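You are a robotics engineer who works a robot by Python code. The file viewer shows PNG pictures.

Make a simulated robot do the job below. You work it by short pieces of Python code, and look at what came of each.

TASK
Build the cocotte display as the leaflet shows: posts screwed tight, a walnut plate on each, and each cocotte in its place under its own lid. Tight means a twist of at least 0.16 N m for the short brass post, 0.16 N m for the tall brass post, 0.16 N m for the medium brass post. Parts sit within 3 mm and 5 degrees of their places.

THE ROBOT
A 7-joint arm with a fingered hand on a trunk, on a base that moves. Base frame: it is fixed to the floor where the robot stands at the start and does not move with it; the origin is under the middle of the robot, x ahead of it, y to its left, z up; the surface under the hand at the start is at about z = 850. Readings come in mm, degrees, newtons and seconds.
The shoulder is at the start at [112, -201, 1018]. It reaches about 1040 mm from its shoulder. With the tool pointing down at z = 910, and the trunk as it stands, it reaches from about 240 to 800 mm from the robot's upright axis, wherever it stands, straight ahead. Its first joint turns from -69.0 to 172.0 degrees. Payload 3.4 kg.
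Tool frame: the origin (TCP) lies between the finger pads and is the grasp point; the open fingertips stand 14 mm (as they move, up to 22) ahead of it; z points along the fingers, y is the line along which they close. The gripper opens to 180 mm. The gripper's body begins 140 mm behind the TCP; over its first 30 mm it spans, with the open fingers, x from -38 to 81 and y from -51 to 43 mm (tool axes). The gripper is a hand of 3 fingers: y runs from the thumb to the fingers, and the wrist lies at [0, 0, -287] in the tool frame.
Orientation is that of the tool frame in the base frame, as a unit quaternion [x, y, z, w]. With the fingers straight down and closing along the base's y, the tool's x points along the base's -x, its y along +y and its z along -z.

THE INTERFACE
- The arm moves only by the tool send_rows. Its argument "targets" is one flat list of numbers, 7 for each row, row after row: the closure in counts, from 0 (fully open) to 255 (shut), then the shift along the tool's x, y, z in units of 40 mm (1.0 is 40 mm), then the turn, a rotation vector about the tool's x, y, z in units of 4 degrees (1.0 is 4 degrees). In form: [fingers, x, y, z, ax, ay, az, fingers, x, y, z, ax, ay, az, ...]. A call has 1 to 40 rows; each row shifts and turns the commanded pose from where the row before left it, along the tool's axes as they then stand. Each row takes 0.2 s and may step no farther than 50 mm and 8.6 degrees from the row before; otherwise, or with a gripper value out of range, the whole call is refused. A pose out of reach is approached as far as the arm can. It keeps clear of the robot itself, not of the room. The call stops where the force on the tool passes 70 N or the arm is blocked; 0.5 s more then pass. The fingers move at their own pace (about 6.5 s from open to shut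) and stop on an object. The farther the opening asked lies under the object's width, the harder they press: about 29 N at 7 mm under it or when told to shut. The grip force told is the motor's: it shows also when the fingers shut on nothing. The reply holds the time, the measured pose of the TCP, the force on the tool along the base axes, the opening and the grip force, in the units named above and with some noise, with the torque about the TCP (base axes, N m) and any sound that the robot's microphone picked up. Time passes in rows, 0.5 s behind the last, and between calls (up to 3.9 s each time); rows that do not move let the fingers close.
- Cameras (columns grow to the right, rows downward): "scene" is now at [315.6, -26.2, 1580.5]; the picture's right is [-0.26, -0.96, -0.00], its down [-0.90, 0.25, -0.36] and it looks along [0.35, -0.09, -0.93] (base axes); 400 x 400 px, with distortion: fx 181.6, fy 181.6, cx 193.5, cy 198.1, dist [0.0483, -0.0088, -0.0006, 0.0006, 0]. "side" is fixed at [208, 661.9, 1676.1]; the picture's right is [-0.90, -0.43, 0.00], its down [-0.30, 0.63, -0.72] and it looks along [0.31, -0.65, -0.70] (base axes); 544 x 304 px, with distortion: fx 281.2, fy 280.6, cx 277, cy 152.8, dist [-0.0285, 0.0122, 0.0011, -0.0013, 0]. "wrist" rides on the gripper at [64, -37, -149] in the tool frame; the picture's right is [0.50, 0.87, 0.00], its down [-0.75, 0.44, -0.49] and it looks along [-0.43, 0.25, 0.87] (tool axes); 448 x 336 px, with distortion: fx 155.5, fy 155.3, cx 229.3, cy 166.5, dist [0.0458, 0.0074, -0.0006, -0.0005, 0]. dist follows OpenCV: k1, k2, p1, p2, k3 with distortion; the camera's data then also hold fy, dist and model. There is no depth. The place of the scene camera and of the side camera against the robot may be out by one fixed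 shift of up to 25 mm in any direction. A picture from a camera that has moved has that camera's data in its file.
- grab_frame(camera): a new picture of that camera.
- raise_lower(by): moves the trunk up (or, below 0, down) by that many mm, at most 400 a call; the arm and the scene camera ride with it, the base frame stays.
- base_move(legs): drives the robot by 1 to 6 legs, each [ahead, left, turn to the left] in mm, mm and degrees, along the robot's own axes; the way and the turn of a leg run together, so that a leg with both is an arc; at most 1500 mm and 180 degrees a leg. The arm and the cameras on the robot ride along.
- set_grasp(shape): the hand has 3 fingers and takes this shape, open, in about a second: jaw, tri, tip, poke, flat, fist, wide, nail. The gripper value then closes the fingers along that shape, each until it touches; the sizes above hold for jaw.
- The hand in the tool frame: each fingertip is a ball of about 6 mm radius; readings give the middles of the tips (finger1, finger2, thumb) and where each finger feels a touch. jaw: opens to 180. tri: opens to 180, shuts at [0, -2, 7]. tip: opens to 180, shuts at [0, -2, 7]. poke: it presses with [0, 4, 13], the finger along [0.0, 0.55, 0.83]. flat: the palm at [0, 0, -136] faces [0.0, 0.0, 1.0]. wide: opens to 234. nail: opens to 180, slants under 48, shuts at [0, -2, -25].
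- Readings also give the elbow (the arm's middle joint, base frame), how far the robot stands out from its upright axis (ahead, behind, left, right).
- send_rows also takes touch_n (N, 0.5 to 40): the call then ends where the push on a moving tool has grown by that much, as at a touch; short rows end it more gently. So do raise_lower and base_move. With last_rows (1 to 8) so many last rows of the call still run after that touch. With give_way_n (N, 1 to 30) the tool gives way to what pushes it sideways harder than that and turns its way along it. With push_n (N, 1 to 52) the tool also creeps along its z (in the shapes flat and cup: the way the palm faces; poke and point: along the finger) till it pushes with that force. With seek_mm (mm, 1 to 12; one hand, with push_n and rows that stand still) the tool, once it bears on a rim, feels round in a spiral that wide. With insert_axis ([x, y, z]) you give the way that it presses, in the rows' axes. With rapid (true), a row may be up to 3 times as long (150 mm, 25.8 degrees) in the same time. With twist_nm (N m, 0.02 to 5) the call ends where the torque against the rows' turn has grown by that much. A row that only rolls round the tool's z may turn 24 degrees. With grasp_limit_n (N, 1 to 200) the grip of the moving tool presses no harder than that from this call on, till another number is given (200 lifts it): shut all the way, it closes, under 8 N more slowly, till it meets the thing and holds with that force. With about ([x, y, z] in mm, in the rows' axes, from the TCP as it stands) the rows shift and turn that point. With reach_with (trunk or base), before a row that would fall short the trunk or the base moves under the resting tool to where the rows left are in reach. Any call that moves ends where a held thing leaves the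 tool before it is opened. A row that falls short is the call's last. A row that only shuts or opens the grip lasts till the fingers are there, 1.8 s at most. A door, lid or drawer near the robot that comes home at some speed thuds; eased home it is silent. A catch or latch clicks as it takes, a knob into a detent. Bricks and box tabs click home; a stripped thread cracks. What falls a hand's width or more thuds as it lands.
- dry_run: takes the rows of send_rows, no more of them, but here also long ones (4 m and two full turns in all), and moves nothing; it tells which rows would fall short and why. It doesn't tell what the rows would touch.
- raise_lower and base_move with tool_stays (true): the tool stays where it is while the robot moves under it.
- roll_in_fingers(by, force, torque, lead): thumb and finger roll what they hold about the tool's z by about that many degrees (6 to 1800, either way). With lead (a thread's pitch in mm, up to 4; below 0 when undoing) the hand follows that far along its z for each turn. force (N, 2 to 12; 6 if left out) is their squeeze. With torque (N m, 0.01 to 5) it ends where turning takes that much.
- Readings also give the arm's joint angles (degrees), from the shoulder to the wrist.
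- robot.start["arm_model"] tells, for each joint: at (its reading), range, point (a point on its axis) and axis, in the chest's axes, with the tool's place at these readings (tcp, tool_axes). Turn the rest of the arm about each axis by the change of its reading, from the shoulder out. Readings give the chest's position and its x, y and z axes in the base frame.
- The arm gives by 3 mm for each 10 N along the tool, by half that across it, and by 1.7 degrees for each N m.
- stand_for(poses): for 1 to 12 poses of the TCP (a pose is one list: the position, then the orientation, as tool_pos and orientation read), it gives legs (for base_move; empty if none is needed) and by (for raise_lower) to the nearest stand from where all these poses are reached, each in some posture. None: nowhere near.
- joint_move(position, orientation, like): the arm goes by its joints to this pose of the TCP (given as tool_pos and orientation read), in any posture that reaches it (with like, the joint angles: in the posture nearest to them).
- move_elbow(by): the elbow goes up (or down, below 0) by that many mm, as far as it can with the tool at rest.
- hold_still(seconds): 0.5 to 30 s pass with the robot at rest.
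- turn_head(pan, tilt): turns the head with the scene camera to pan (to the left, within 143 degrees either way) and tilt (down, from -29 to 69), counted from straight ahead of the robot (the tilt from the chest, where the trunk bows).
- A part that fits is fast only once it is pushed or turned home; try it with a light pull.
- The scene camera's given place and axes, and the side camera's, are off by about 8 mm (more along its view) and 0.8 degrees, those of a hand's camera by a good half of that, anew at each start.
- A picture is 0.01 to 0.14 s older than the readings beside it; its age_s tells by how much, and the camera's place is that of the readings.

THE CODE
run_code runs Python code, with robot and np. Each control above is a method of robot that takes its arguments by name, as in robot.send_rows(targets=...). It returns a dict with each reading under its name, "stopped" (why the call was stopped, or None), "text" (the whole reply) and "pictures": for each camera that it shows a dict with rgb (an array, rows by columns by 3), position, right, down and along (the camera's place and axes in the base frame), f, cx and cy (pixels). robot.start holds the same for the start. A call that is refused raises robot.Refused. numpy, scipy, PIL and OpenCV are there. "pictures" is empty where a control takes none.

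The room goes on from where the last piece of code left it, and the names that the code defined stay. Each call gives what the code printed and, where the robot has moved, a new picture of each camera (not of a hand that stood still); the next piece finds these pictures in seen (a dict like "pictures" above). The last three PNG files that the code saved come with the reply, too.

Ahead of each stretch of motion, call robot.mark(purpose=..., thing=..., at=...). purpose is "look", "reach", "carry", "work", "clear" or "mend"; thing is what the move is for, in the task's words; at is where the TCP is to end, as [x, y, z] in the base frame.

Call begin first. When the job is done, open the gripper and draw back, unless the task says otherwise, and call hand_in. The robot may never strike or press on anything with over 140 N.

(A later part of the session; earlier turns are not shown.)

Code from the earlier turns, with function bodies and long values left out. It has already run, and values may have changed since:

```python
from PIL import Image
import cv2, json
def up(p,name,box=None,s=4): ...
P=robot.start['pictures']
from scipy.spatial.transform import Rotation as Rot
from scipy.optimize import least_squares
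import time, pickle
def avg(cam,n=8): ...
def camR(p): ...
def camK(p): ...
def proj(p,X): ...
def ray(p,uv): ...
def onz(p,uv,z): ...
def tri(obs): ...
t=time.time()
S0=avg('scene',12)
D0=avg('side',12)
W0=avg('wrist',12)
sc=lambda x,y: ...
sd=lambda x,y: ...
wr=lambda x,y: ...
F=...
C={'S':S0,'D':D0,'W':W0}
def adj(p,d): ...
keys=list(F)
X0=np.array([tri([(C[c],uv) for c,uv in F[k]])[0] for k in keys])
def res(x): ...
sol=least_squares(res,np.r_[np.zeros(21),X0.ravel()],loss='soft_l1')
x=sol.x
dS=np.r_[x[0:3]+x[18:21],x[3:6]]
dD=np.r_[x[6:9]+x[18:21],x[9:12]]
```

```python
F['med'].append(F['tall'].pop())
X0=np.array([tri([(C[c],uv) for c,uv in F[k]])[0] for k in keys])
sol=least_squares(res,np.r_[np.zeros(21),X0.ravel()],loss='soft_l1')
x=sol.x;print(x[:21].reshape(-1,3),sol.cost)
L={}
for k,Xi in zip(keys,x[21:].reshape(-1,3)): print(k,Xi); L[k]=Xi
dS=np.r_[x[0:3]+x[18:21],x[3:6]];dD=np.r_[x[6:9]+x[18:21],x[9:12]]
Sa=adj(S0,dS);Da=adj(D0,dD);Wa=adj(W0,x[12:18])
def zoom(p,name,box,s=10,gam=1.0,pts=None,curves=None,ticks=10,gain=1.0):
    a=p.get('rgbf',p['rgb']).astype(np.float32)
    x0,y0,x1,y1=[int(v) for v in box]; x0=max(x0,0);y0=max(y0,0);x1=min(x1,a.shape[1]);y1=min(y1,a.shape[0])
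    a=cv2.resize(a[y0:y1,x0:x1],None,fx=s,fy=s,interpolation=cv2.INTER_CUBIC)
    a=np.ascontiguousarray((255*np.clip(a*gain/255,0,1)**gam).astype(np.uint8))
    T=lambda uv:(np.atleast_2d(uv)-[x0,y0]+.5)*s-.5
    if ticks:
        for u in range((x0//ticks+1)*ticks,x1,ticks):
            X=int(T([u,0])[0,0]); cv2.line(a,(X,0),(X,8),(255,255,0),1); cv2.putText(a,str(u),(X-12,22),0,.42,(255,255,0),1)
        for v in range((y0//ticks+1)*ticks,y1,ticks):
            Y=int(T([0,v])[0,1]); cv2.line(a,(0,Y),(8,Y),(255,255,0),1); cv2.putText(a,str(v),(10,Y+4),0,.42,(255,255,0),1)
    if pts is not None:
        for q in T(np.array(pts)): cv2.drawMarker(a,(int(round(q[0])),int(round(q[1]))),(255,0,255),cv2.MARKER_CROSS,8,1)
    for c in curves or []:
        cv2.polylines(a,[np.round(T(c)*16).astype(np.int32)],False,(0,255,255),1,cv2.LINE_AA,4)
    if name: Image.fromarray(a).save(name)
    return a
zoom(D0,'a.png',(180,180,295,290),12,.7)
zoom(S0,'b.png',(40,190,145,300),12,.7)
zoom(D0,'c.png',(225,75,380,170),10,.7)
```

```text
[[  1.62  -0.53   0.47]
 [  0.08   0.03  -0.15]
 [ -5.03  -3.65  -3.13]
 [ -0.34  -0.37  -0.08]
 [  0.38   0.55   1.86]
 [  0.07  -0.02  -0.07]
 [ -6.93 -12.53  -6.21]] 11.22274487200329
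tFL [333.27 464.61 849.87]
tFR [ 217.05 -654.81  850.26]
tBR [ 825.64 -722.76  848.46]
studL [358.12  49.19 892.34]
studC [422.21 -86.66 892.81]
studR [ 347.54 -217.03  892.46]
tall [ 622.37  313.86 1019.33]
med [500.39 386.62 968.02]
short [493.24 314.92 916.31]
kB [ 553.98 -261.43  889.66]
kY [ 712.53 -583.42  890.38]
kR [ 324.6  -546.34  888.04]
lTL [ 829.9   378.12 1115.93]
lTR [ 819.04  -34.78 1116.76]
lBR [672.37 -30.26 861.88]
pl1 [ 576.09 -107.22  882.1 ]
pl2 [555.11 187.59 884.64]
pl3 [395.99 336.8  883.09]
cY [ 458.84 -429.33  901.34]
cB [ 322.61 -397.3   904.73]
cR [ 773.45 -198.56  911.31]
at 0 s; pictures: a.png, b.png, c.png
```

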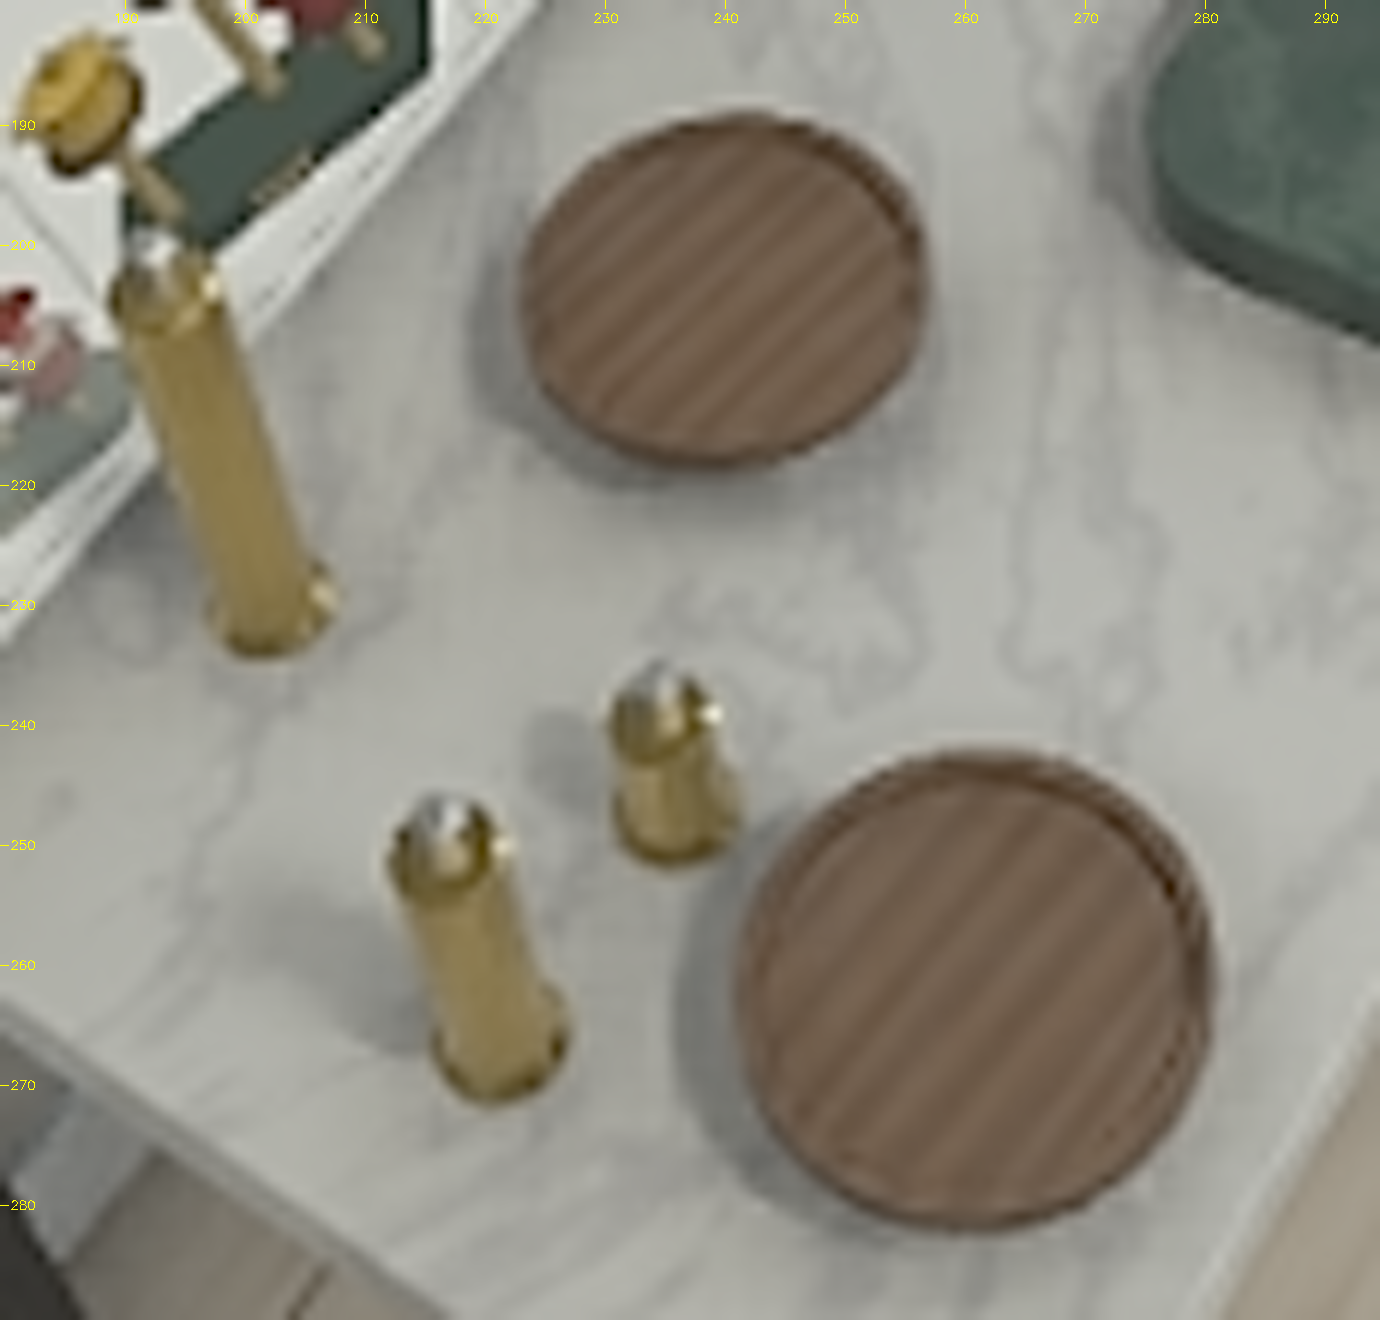

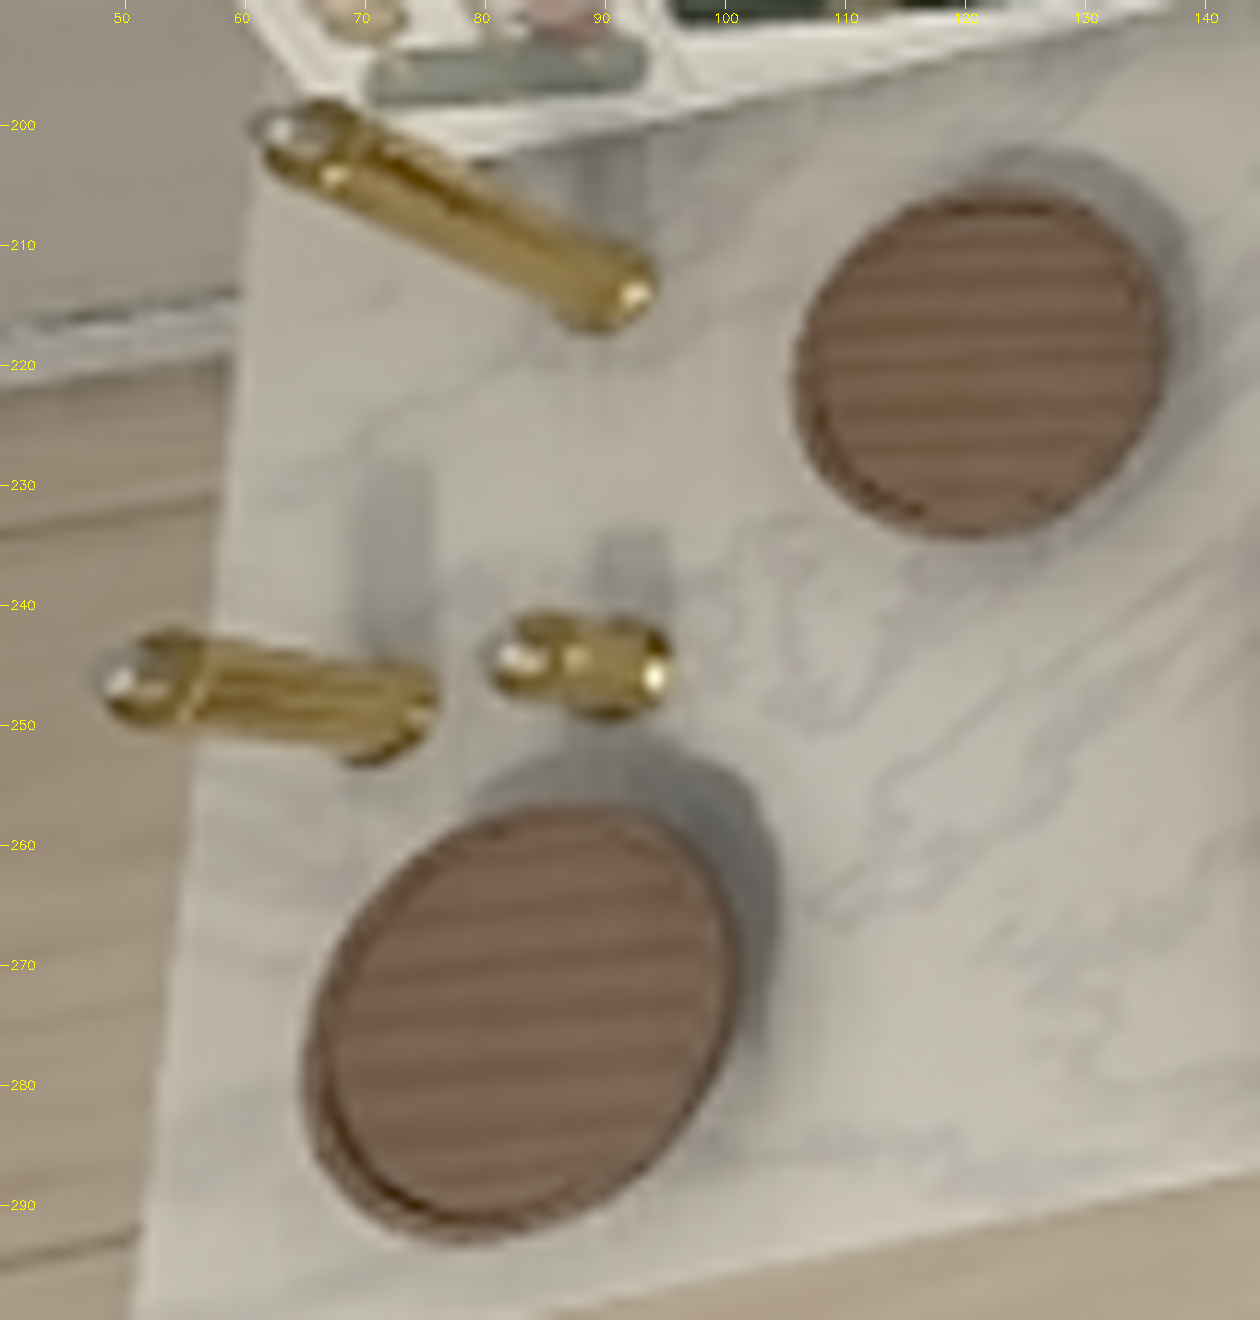

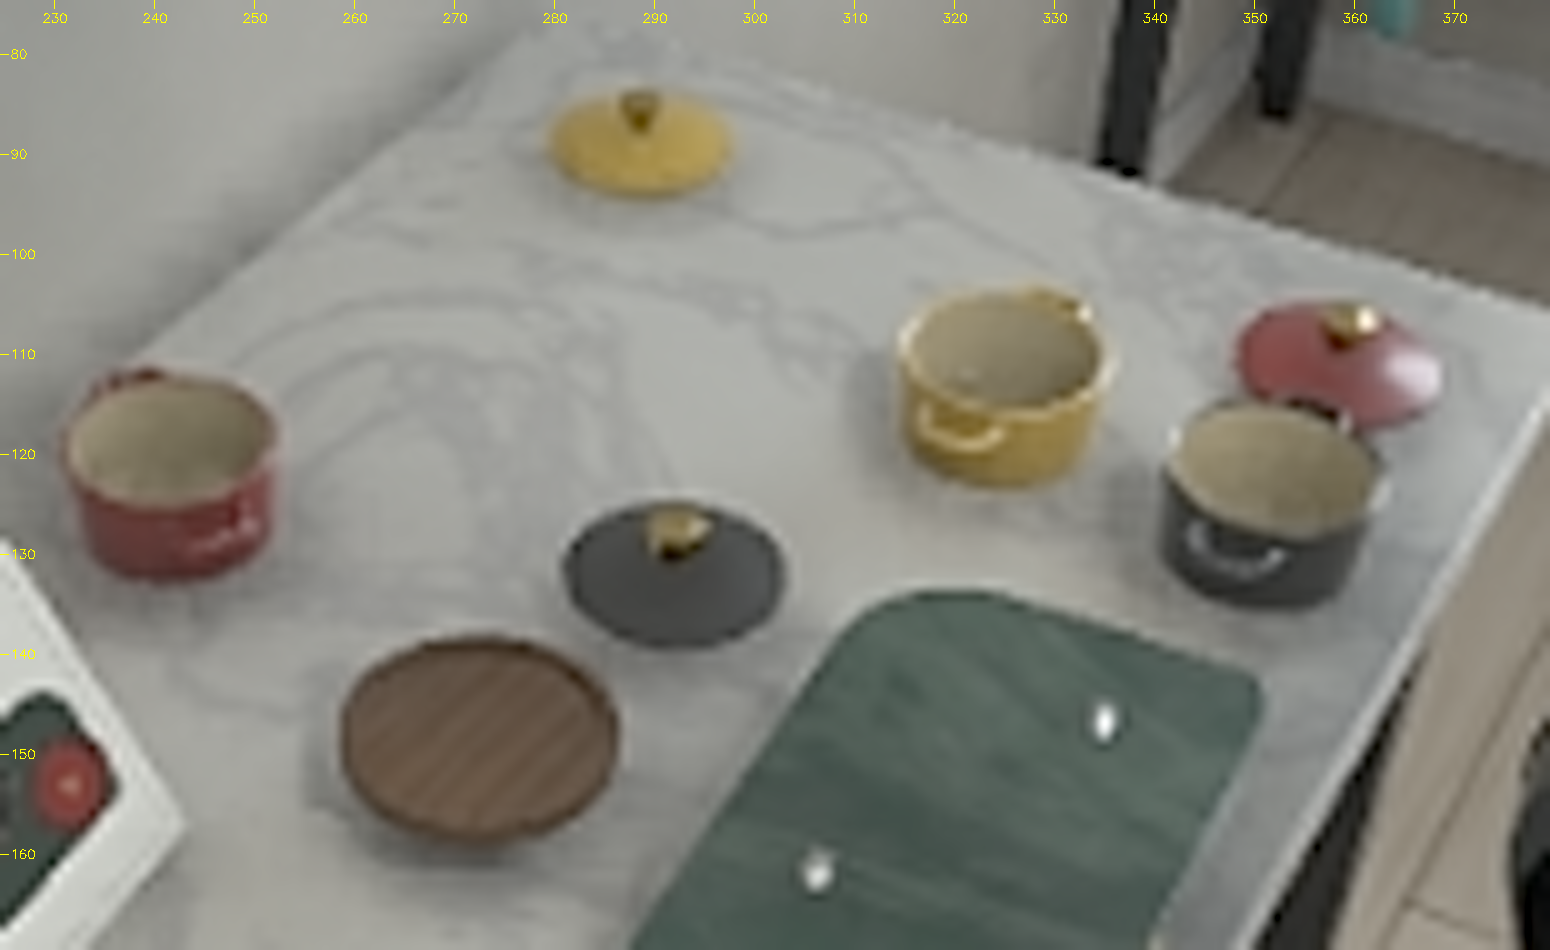

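```python
AM=robot.start['arm_model']
def fk(q,cp=None,ca=None,allp=False):
    cp=np.array(robot.start['chest position'] if cp is None else cp); ca=np.array(robot.start['chest axes'] if ca is None else ca).T
    R=np.eye(3);t=np.zeros(3);pts=[]
    for i in range(7):
        a=np.array(AM['axis'][i]);a=a/np.linalg.norm(a);p=np.array(AM['point'][i])
        pts.append(cp+ca@(R@p+t))
        Ri=Rot.from_rotvec(a*np.radians(q[i]-AM['at'][i])).as_matrix()
        t=t+R@(p-Ri@p);R=R@Ri
    P=cp+ca@(R@np.array(AM['tcp'])+t);Rt=ca@R@np.array(AM['tool_axes']).T
    return (P,Rt,np.array(pts)) if allp else (P,Rt)
print(fk(robot.start['joint angles'],allp=True))
RD=Rot.from_quat([0,1,0,0])
def ori(psi): return RD*Rot.from_rotvec([0,0,np.radians(psi)])
def pose(p,psi): return [float(v) for v in p]+[float(v) for v in ori(psi).as_quat()]
allp=[pose([622,314,1060],-150),pose([500,387,1020],-150),pose([493,315,880],-150),pose([712,-583,880],0),pose([773,-198,890],0),pose([347,-217,910],0),pose([422,-87,1190],0),pose([324,-546,880],0),pose([322,-397,880],0),pose([358,49,960],-100),pose([712,-583,960],0)]
r=robot.stand_for(poses=allp);print(r['text'])
for p in allp: print(np.array(p[:3]),robot.stand_for(poses=[p])['text'])
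```

```text
(array([ 389.06, -375.95, 1167.64]), array([[-1.,  0., -0.],
       [ 0.,  1., -0.],
       [ 0., -0., -1.]]), array([[ 110.34, -126.08, 1017.82],
       [ 110.33, -200.98, 1017.76],
       [  88.37, -275.47, 1103.14],
       [  67.33, -446.54, 1312.7 ],
       [ 167.34, -458.84, 1374.22],
       [ 389.1 , -374.76, 1454.85],
       [ 389.05, -374.97, 1399.89]]))
legs: [[75.0, 0.0, 0.0], [0.0, 0.0, 30.0]]
by: 400.0
[ 622.  314. 1060.] legs: [[150.0, 150.0, 0.0]]
by: 0.0
[ 500.  387. 1020.] legs: [[150.0, 150.0, 0.0]]
by: 0.0
[493. 315. 880.] legs: [[0.0, 75.0, 0.0]]
by: 0.0
[ 712. -583.  880.] legs: [[150.0, -75.0, 0.0]]
by: 0.0
[ 773. -198.  890.] legs: [[75.0, 0.0, 0.0]]
by: 0.0
[ 347. -217.  910.] legs: []
by: 0.0
[ 422.  -87. 1190.] legs: []
by: 0.0
[ 324. -546.  880.] legs: []
by: 0.0
[ 322. -397.  880.] legs: []
by: 0.0
[358.  49. 960.] legs: []
by: 0.0
[ 712. -583.  960.] legs: [[150.0, -75.0, 0.0]]
by: 0.0
at 0 s; pictures: scene, wrist, side
```

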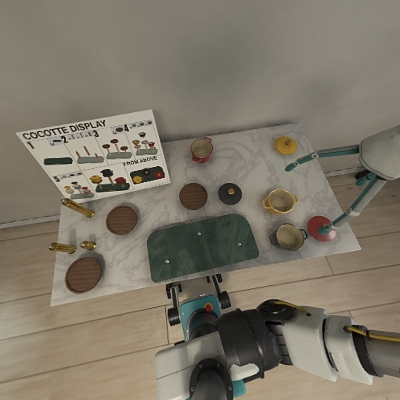

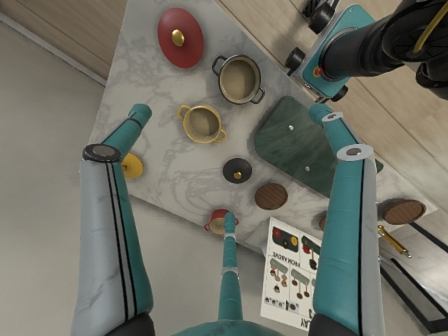

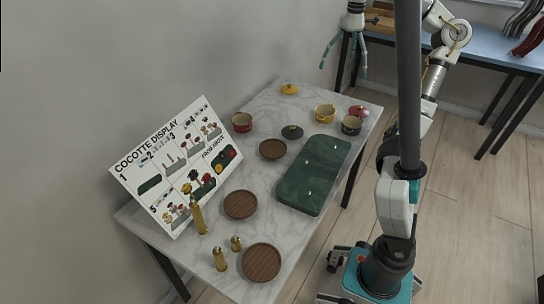

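```python
from scipy.ndimage import map_coordinates, gaussian_filter
def samp(p,uv,order=1):
    a=p.get('rgbf',p['rgb']).astype(float); uv=np.array(uv); sh=uv.shape[:-1]; uv=uv.reshape(-1,2)
    return np.stack([map_coordinates(a[...,c],[uv[:,1],uv[:,0]],order=order,mode='constant') for c in range(3)],-1).reshape(sh+(3,))
def ortho(p,z,xr,yr,res=1.,gam=.7,grid=50,name=None,marks=None,circles=None):
    xs=np.arange(xr[1],xr[0],-res);ys=np.arange(yr[1],yr[0],-res)
    X,Y=np.meshgrid(xs,ys,indexing='ij');Pn=np.c_[X.ravel(),Y.ravel(),np.full(X.size,z)]
    uv=proj(p,Pn); c=(Pn-p['position'])@camR(p).T; bad=(c[:,2]<1)|(np.hypot(c[:,0],c[:,1])>2.0*c[:,2]); uv[bad]=-10
    a=samp(p,uv,3).reshape(X.shape+(3,)); a=np.ascontiguousarray((255*np.clip(a/255,0,1)**gam).astype(np.uint8))
    for v in np.arange(np.ceil(xr[0]/grid)*grid,xr[1],grid):
        r=int(round((xr[1]-v)/res));cv2.line(a,(0,r),(10,r),(255,255,0),1);cv2.putText(a,'%d'%v,(12,r+4),0,.4,(255,255,0),1)
    for v in np.arange(np.ceil(yr[0]/grid)*grid,yr[1],grid):
        r=int(round((yr[1]-v)/res));cv2.line(a,(r,0),(r,10),(255,255,0),1);cv2.putText(a,'%d'%v,(r-12,22),0,.4,(255,255,0),1)
    for m in marks or []: cv2.drawMarker(a,(int(round((yr[1]-m[1])/res)),int(round((xr[1]-m[0])/res))),(255,0,255),cv2.MARKER_CROSS,10,1)
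    for m in circles or []: cv2.circle(a,(int(round((yr[1]-m[1])/res*16)),int(round((xr[1]-m[0])/res*16))),int(m[2]/res*16),(0,255,255),1,cv2.LINE_AA,4)
    if name: Image.fromarray(a).save(name)
    return a
ortho(Sa,880,(200,900),(-720,480),.8,name='a.png')
ortho(Wa,900,(220,860),(-650,100),.6,name='b.png')
def leaf(p,corn,W=1260,H=900):
    # corn: pixel TL,TR,BR,BL
    n=cv2.undistortPointsIter(np.array(corn,float).reshape(-1,1,2),camK(p),np.array(p['dist']),None,None,(3,100,1e-9)).reshape(-1,2)
    Hm=cv2.getPerspectiveTransform(np.float32([[0,0],[W,0],[W,H],[0,H]]),np.float32(n))
    u,v=np.meshgrid(np.arange(W),np.arange(H));q=np.c_[u.ravel(),v.ravel(),np.ones(u.size)]@Hm.T;q/=q[:,2:]
    return np.clip(samp(p,proj(p,p['position']+q@camR(p)*100),3).reshape(H,W,3)*1.25,0,255).astype(np.uint8)
Image.fromarray(leaf(D0,[sd(91,547),sd(566,173),sd(768,487),sd(422,902)])).save('c.png')
```

```text
at 0 s; pictures: a.png, b.png, c.png
```

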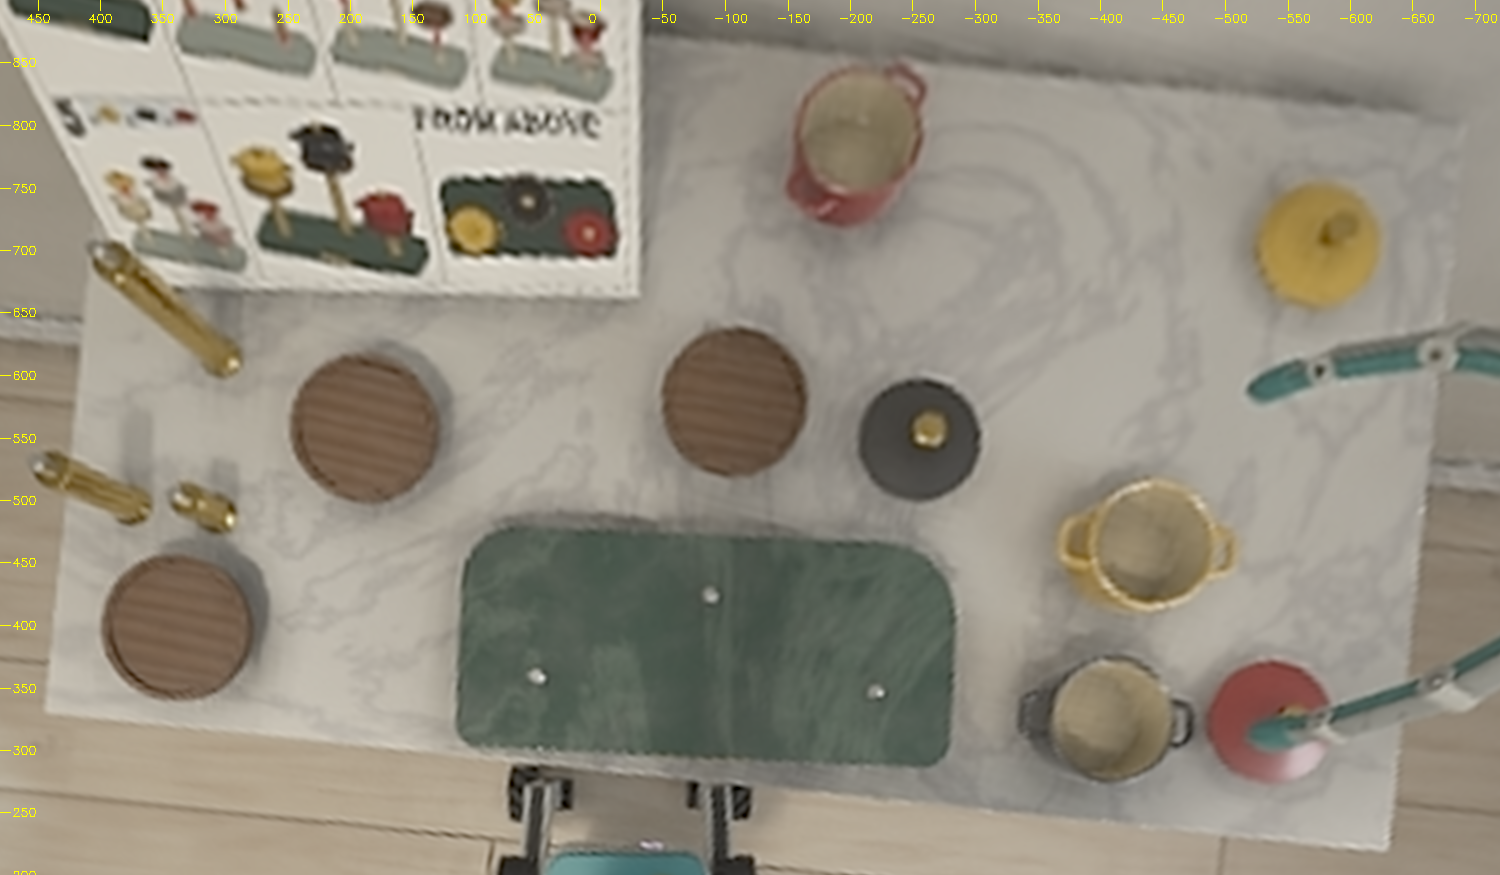

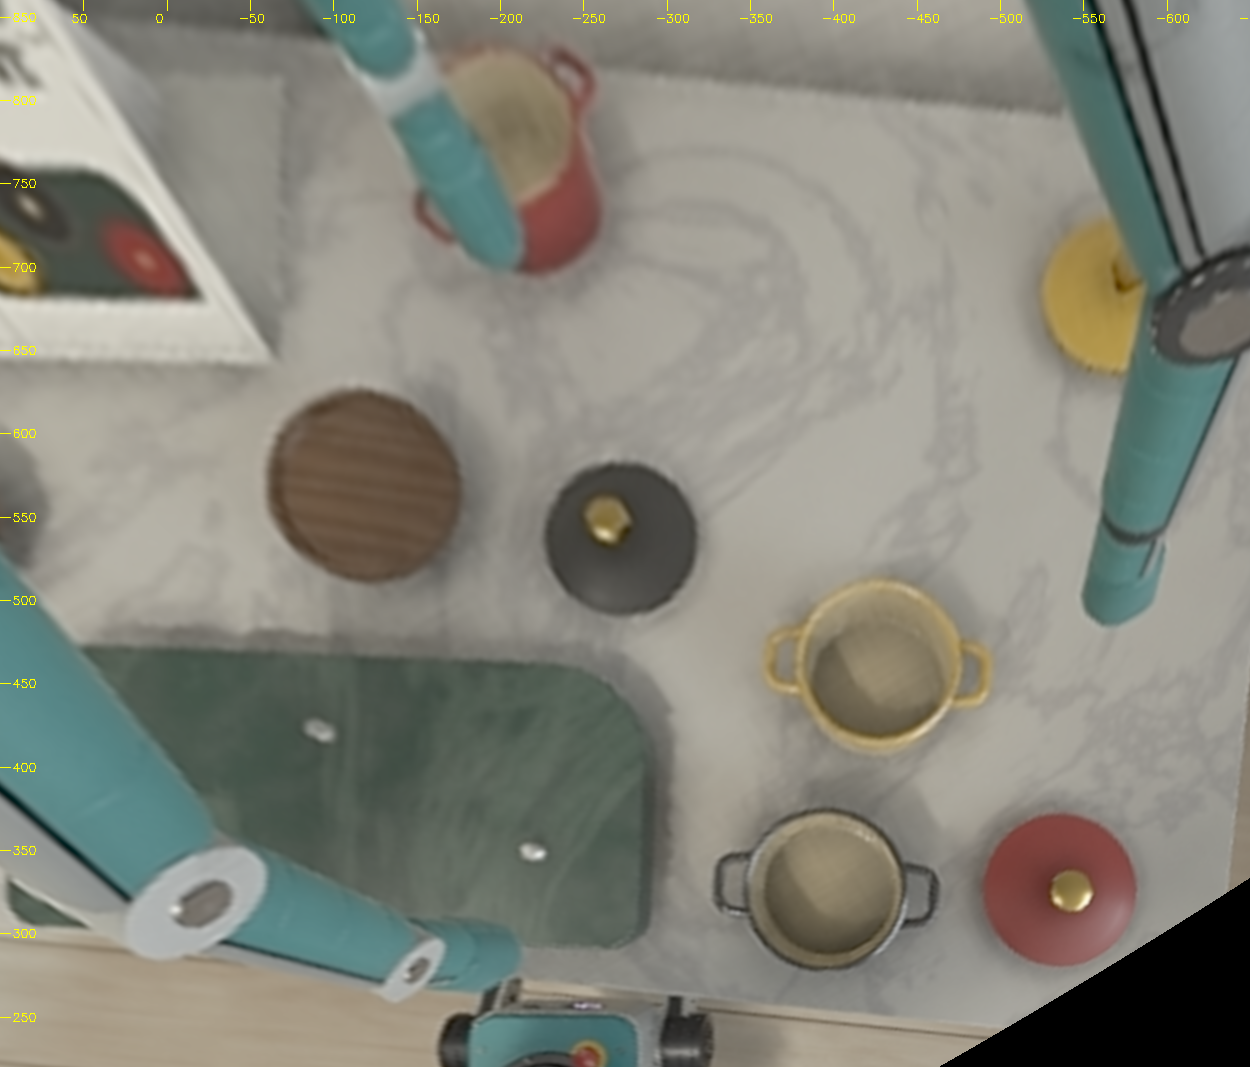

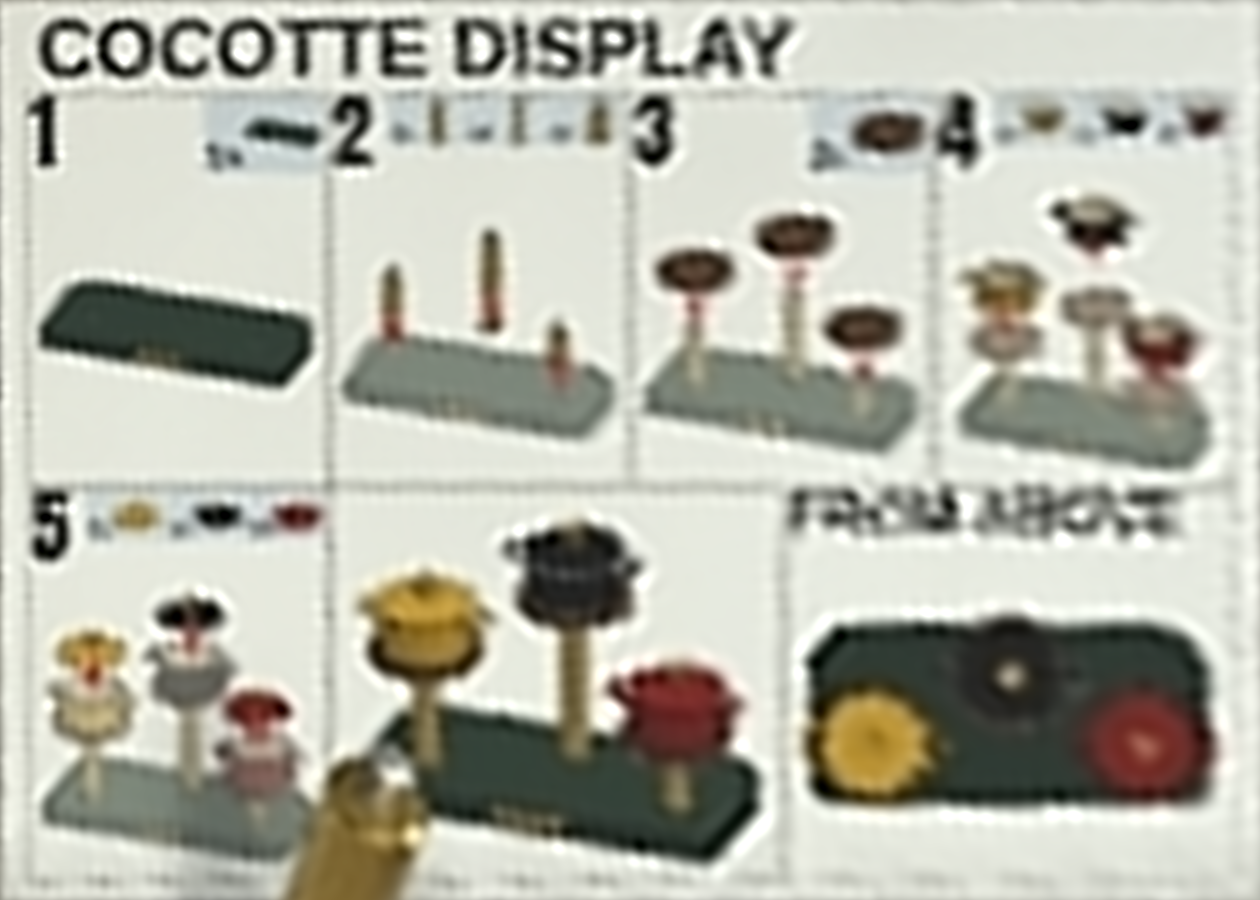

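```python
zoom(D0,'a.png',(120,150,460,304),4.5,.6,ticks=20)
ortho(Da,40,(-300,800),(-700,400),1.2,name='b.png')
print(onz(Da,[[327,258],[331,271],[343,207]],20))
```

```text
[[ 261.49 -192.53   20.  ]
 [ 214.87 -125.87   20.  ]
 [ 276.88 -599.33   20.  ]]
at 0 s; pictures: a.png, b.png
```

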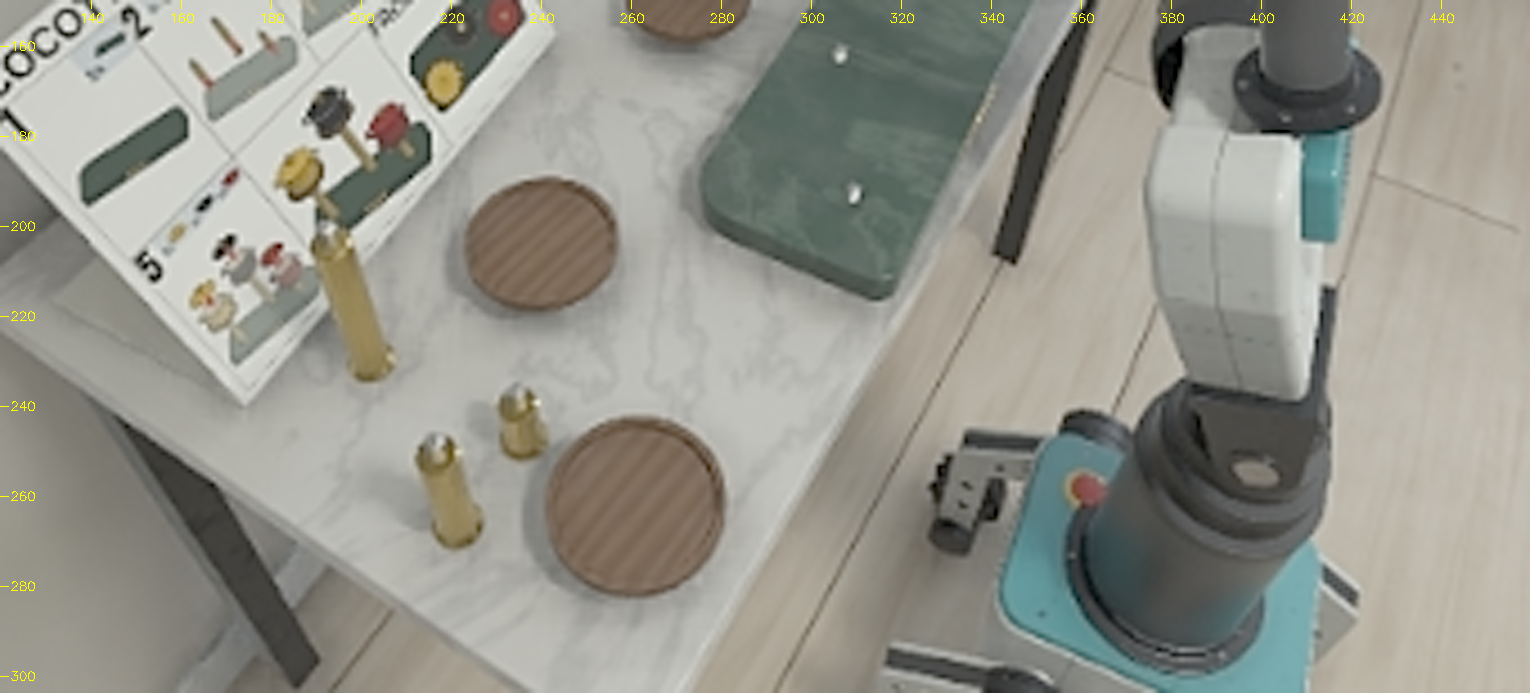

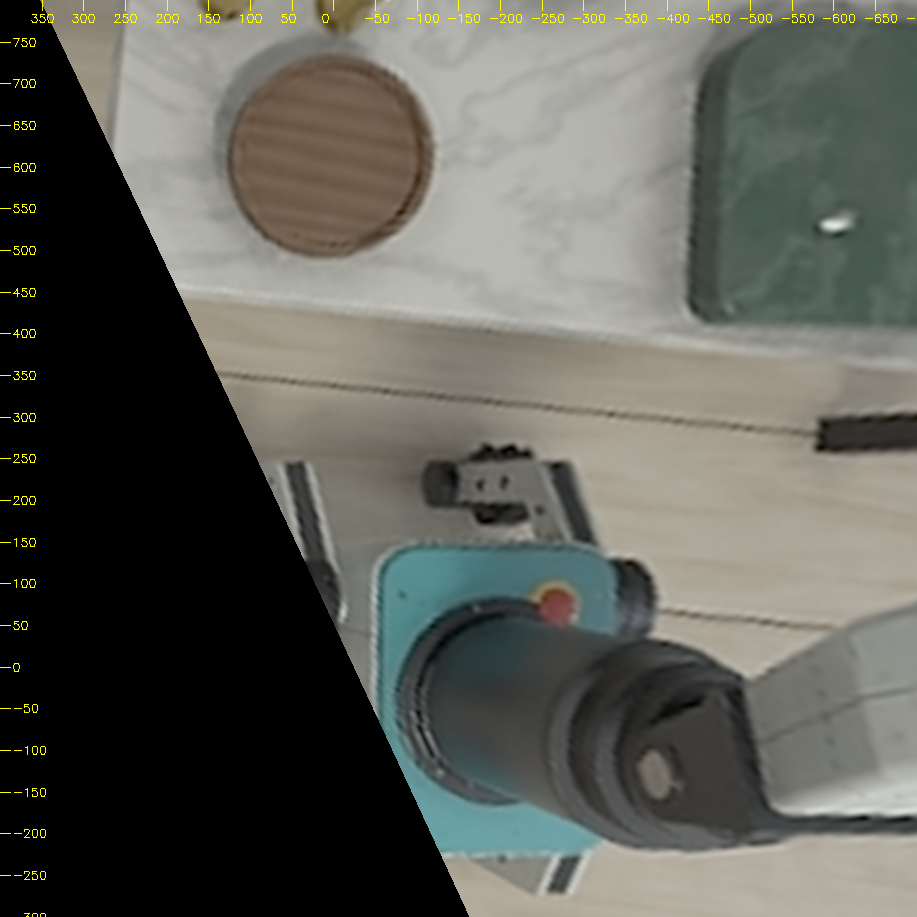

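```python
LOG=[]
def rec(r,show=True):
    global cur
    cur={k:v for k,v in r.items() if k!='pictures'};LOG.append(cur)
    if show: print(r['text']);print()
    return r
robot.mark(purpose='reach',thing='medium brass post',at=[500,387,935])
r=rec(robot.raise_lower(by=250,tool_stays=True))
```

```text
clock: 4.3
tool_pos: [392.8, -381.5, 1164.7]
orientation: [0.001, 1.0, 0.001, -0.001]
force: [0.1, -0.1, -0.1]
ft_torque: [0.02, -0.01, -0.02]
finger_gap: 180.0
grasp_force: 0.1
shape: jaw
fingertips: [[83.8, 48.4, 7.1], [-83.3, 48.4, 7.0], [-0.2, -95.8, 6.6]]
joint angles: [0.5, 129.6, -1.3, 108.6, -52.5, 76.7, 103.9]
elbow: [60.2, -497.7, 1517.3]
trunk travel left (down, up): [-380.0, 163.0]
robot x, y, heading: [1.6, 0.7, 0.0]
stands out: [486.0, 256.0, 238.0, 586.0]
chest position: [8.1, -6.9, 1273.2]
chest axes: [[0.9997, 0.0001, -0.0234], [0.0, 1.0, 0.0054], [0.0234, -0.0054, 0.9997]]
head pan, tilt: [-15.3, 68.8]
at 4 s; pictures: scene, wrist, side
```

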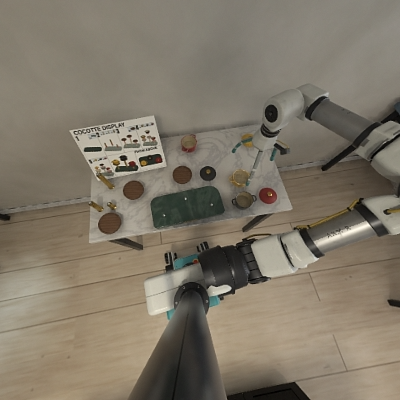

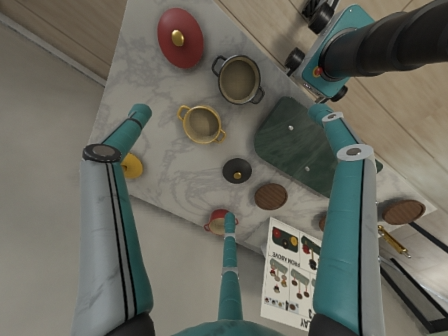

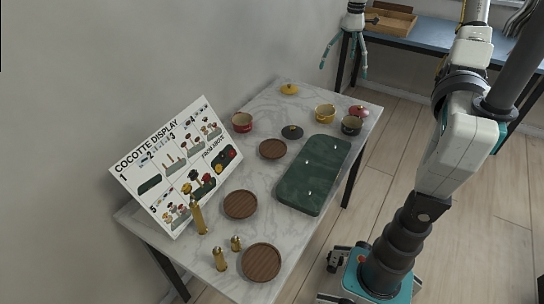

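```python
S1=avg('scene',3)
print(robot.stand_for(poses=allp)['text'])
RNG=np.array(AM['range'])
def ik(P,R,q0,cp,ca):
    def f(q):
        p,Rt=fk(q,cp,ca)
        return np.r_[(p-P),np.degrees(Rot.from_matrix(Rt@R.as_matrix().T).as_rotvec())*5,(q-q0)[:6]*.003]
    lo=RNG[:,0].copy();hi=RNG[:,1].copy();lo[6]=-900;hi[6]=900
    s=least_squares(f,np.clip(q0,lo+1,hi-1),bounds=(lo,hi));return s.x,np.linalg.norm(s.fun[:6])
def chest(bx,by,h):
    Rz=Rot.from_euler('z',h,degrees=True).as_matrix()
    return Rz@np.array([6.5,-7.6,1273.2])+[bx,by,0],(Rz@np.array(cur['chest axes']).T).T
pts={'tall':[622,314,1060],'med':[500,387,1020],'short':[493,315,880],'pl3':[396,337,880],'pl1':[576,-107,880],'sL':[358,49,960],'sC':[422,-87,1190],'sR':[347,-217,910],'cR':[773,-198,890],'kY':[712,-583,880],'kR':[324,-546,880],'cB':[322,-397,880]}
q0=np.array(cur['joint angles'])
for st in [(60,260,0),(50,150,20),(110,0,30),(120,-100,0),(70,-60,20)]:
    cp,ca=chest(*st);print(st)
    for k,P in pts.items():
        q,e=ik(np.array(P),ori(0),q0,cp,ca);print('  ',k,np.round(q),round(e,1),np.round(fk(q,cp,ca,True)[2][3]))
```

```text
legs: [[0.0, -75.0, 0.0], [0.0, 0.0, 60.0]]
by: 100.0
(60, 260, 0)
   tall [-66. 147.  69.  95. -70.  67. 147.] 100.4 [ 400. -128. 1394.]
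   med [-66. 147.  69. 112. -73.  59. 162.] 127.5 [ 400. -128. 1393.]
   short [-66. 147.  50. 114. -79.  45. 160.] 115.3 [ 400. -133. 1384.]
   pl3 [-66. 147.  52. 124. -85.  45. 173.] 124.1 [ 400. -132. 1385.]
   pl1 [-53. 137.  10.  91. -52.  43. 102.] 0.0 [ 334. -200. 1415.]
   sL [-33. 139.  16. 136. -78.  44. 153.] 0.0 [ 275. -192. 1497.]
   sC [  5. 131.   1. 113. -50.  79. 108.] 0.0 [ 100. -236. 1525.]
   sR [  1. 121. -41. 117. -73.  43.  97.] 0.0 [ 106. -285. 1452.]
   cR [-66. 147.   5.  56. -19.  49.  72.] 50.5 [ 394. -151. 1369.]
   kY [-66. 131. -20.  45.   9.  44.  33.] 139.4 [ 320. -241. 1340.]
   kR [ -4. 105. -52.  59. -38.  56.  35.] 0.0 [ 110. -321. 1348.]
   cB [  4. 117. -59.  93. -49.  40.  57.] 0.0 [  92. -299. 1424.]
(50, 150, 20)
   tall [-66. 147.  67.  87. -69.  74. 158.] 53.6 [ 502.  -99. 1392.]
   med [-66. 147.  66. 103. -72.  63. 174.] 98.8 [ 502.  -99. 1392.]
   short [-66. 147.  48. 108. -77.  47. 174.] 88.0 [ 504. -103. 1383.]
   pl3 [-66. 147.  51. 119. -82.  46. 186.] 112.2 [ 504. -102. 1385.]
   pl1 [-37. 121.  -1. 105. -71.  45. 127.] 0.0 [ 391. -294. 1409.]
   sL [-34. 138.  19. 143. -84.  45. 183.] 0.0 [ 407. -201. 1497.]
   sC [ 27. 130. -14. 126. -51.  82. 129.] 0.0 [ 170. -340. 1505.]
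   sR [ 11. 133. -66. 134. -82.  27. 119.] 0.0 [ 218. -327. 1511.]
   cR [-62. 130.   6.  59. -33.  55.  86.] 0.0 [ 464. -226. 1360.]
   kY [  61.   67.   12.    7. -164.   80.   42.] 39.2 [ 394. -321. 1228.]
   kR [  32.  125. -107.   89.  -29.   36.   34.] 0.0 [ 152. -382. 1438.]
   cB [ 26. 131. -97. 113. -52.  25.  64.] 0.0 [ 152. -359. 1480.]
(110, 0, 30)
   tall [-66. 147.  67.  90. -69.  69. 171.] 90.3 [ 599. -167. 1393.]
   med [-66. 147.  66. 103. -71.  56. 183.] 155.0 [ 599. -167. 1392.]
   short [-66. 147.  50. 109. -76.  43. 184.] 143.3 [ 601. -170. 1384.]
   pl3 [-66. 147.  53. 117. -79.  41. 193.] 179.6 [ 601. -169. 1386.]
   pl1 [-39. 126.   5. 121. -83.  43. 162.] 0.0 [ 534. -350. 1425.]
   sL [-65. 147.  61. 140. -88.  65. 222.] 0.0 [ 597. -169. 1397.]
   sC [ 16. 129.  11. 137. -45.  79. 162.] 0.0 [ 352. -436. 1520.]
   sR [-28. 145. -45. 144. -90.   1. 156.] 58.5 [ 496. -288. 1525.]
   cR [-44. 123.   1.  86. -54.  48. 116.] 0.0 [ 542. -357. 1399.]
   kY [  0. 109. -63.  64. -32.  51.  60.] 0.0 [ 432. -481. 1368.]
   kR [ -18.  128.  -96.  115. -120.  -28.  149.] 0.0 [ 450. -412. 1474.]
   cB [  20.  137. -103.  137. -102.   10.  122.] 0.0 [ 293. -456. 1518.]
(120, -100, 0)
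   tall [-66. 147.  71. 111. -68.  39. 159.] 349.5 [ 459. -488. 1394.]
   med [-66. 147.  70. 120. -69.  34. 167.] 404.2 [ 459. -488. 1394.]
   short [-66. 147.  58. 122. -75.  30. 166.] 382.5 [ 460. -491. 1388.]
   pl3 [-66. 147.  60. 128. -76.  29. 173.] 401.9 [ 460. -490. 1389.]
   pl1 [-66. 147.  48. 110. -78.  48. 156.] 77.7 [ 460. -494. 1383.]
   sL [-66. 147.  66. 133. -80.  50. 183.] 156.7 [ 460. -489. 1392.]
   sC [-52. 147.  83. 119. -56.  84. 173.] 29.7 [ 418. -487. 1472.]
   sR [-64. 147.  48. 143. -99.  57. 195.] 0.0 [ 456. -493. 1395.]
   cR [-66. 147.  41.  85. -62.  47. 125.] 91.6 [ 460. -496. 1380.]
   kY [-63. 137.  10.  64. -34.  52.  77.] 0.0 [ 414. -561. 1367.]
   kR [  2. 125. -53. 128. -85.  31. 108.] 0.0 [ 159. -634. 1471.]
   cB [ -23.  112.  -10.  144. -107.   53.  152.] 1.9 [ 228. -662. 1387.]
(70, -60, 20)
   tall [-66. 147.  67.  94. -68.  54. 164.] 201.0 [ 522. -309. 1393.]
   med [-66. 147.  66. 105. -69.  45. 173.] 257.5 [ 522. -309. 1392.]
   short [-66. 147.  53. 109. -73.  37. 173.] 240.5 [ 524. -312. 1385.]
   pl3 [-66. 147.  55. 116. -76.  35. 181.] 266.4 [ 524. -311. 1386.]
   pl1 [-54. 147.  20. 106. -65.  39. 153.] 0.0 [ 500. -333. 1433.]
   sL [-66. 147.  63. 128. -82.  61. 198.] 46.5 [ 523. -310. 1390.]
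   sC [ -8. 146.  26. 125. -38.  67. 152.] 0.0 [ 304. -406. 1592.]
   sR [-36. 147.   1. 144. -96.  27. 188.] 18.1 [ 441. -364. 1509.]
   cR [-63. 146.  14.  71. -37.  50. 110.] 0.0 [ 517. -339. 1387.]
   kY [-47. 112.  -4.  59. -42.  57.  73.] 0.0 [ 402. -537. 1343.]
   kR [ 22. 133. -94. 123. -63.  20.  79.] 0.0 [ 184. -557. 1496.]
   cB [   6.  128.  -62.  141. -107.   27.  147.] 0.0 [ 268. -546. 1487.]
at 4 s; pictures: scene, wrist, side
```

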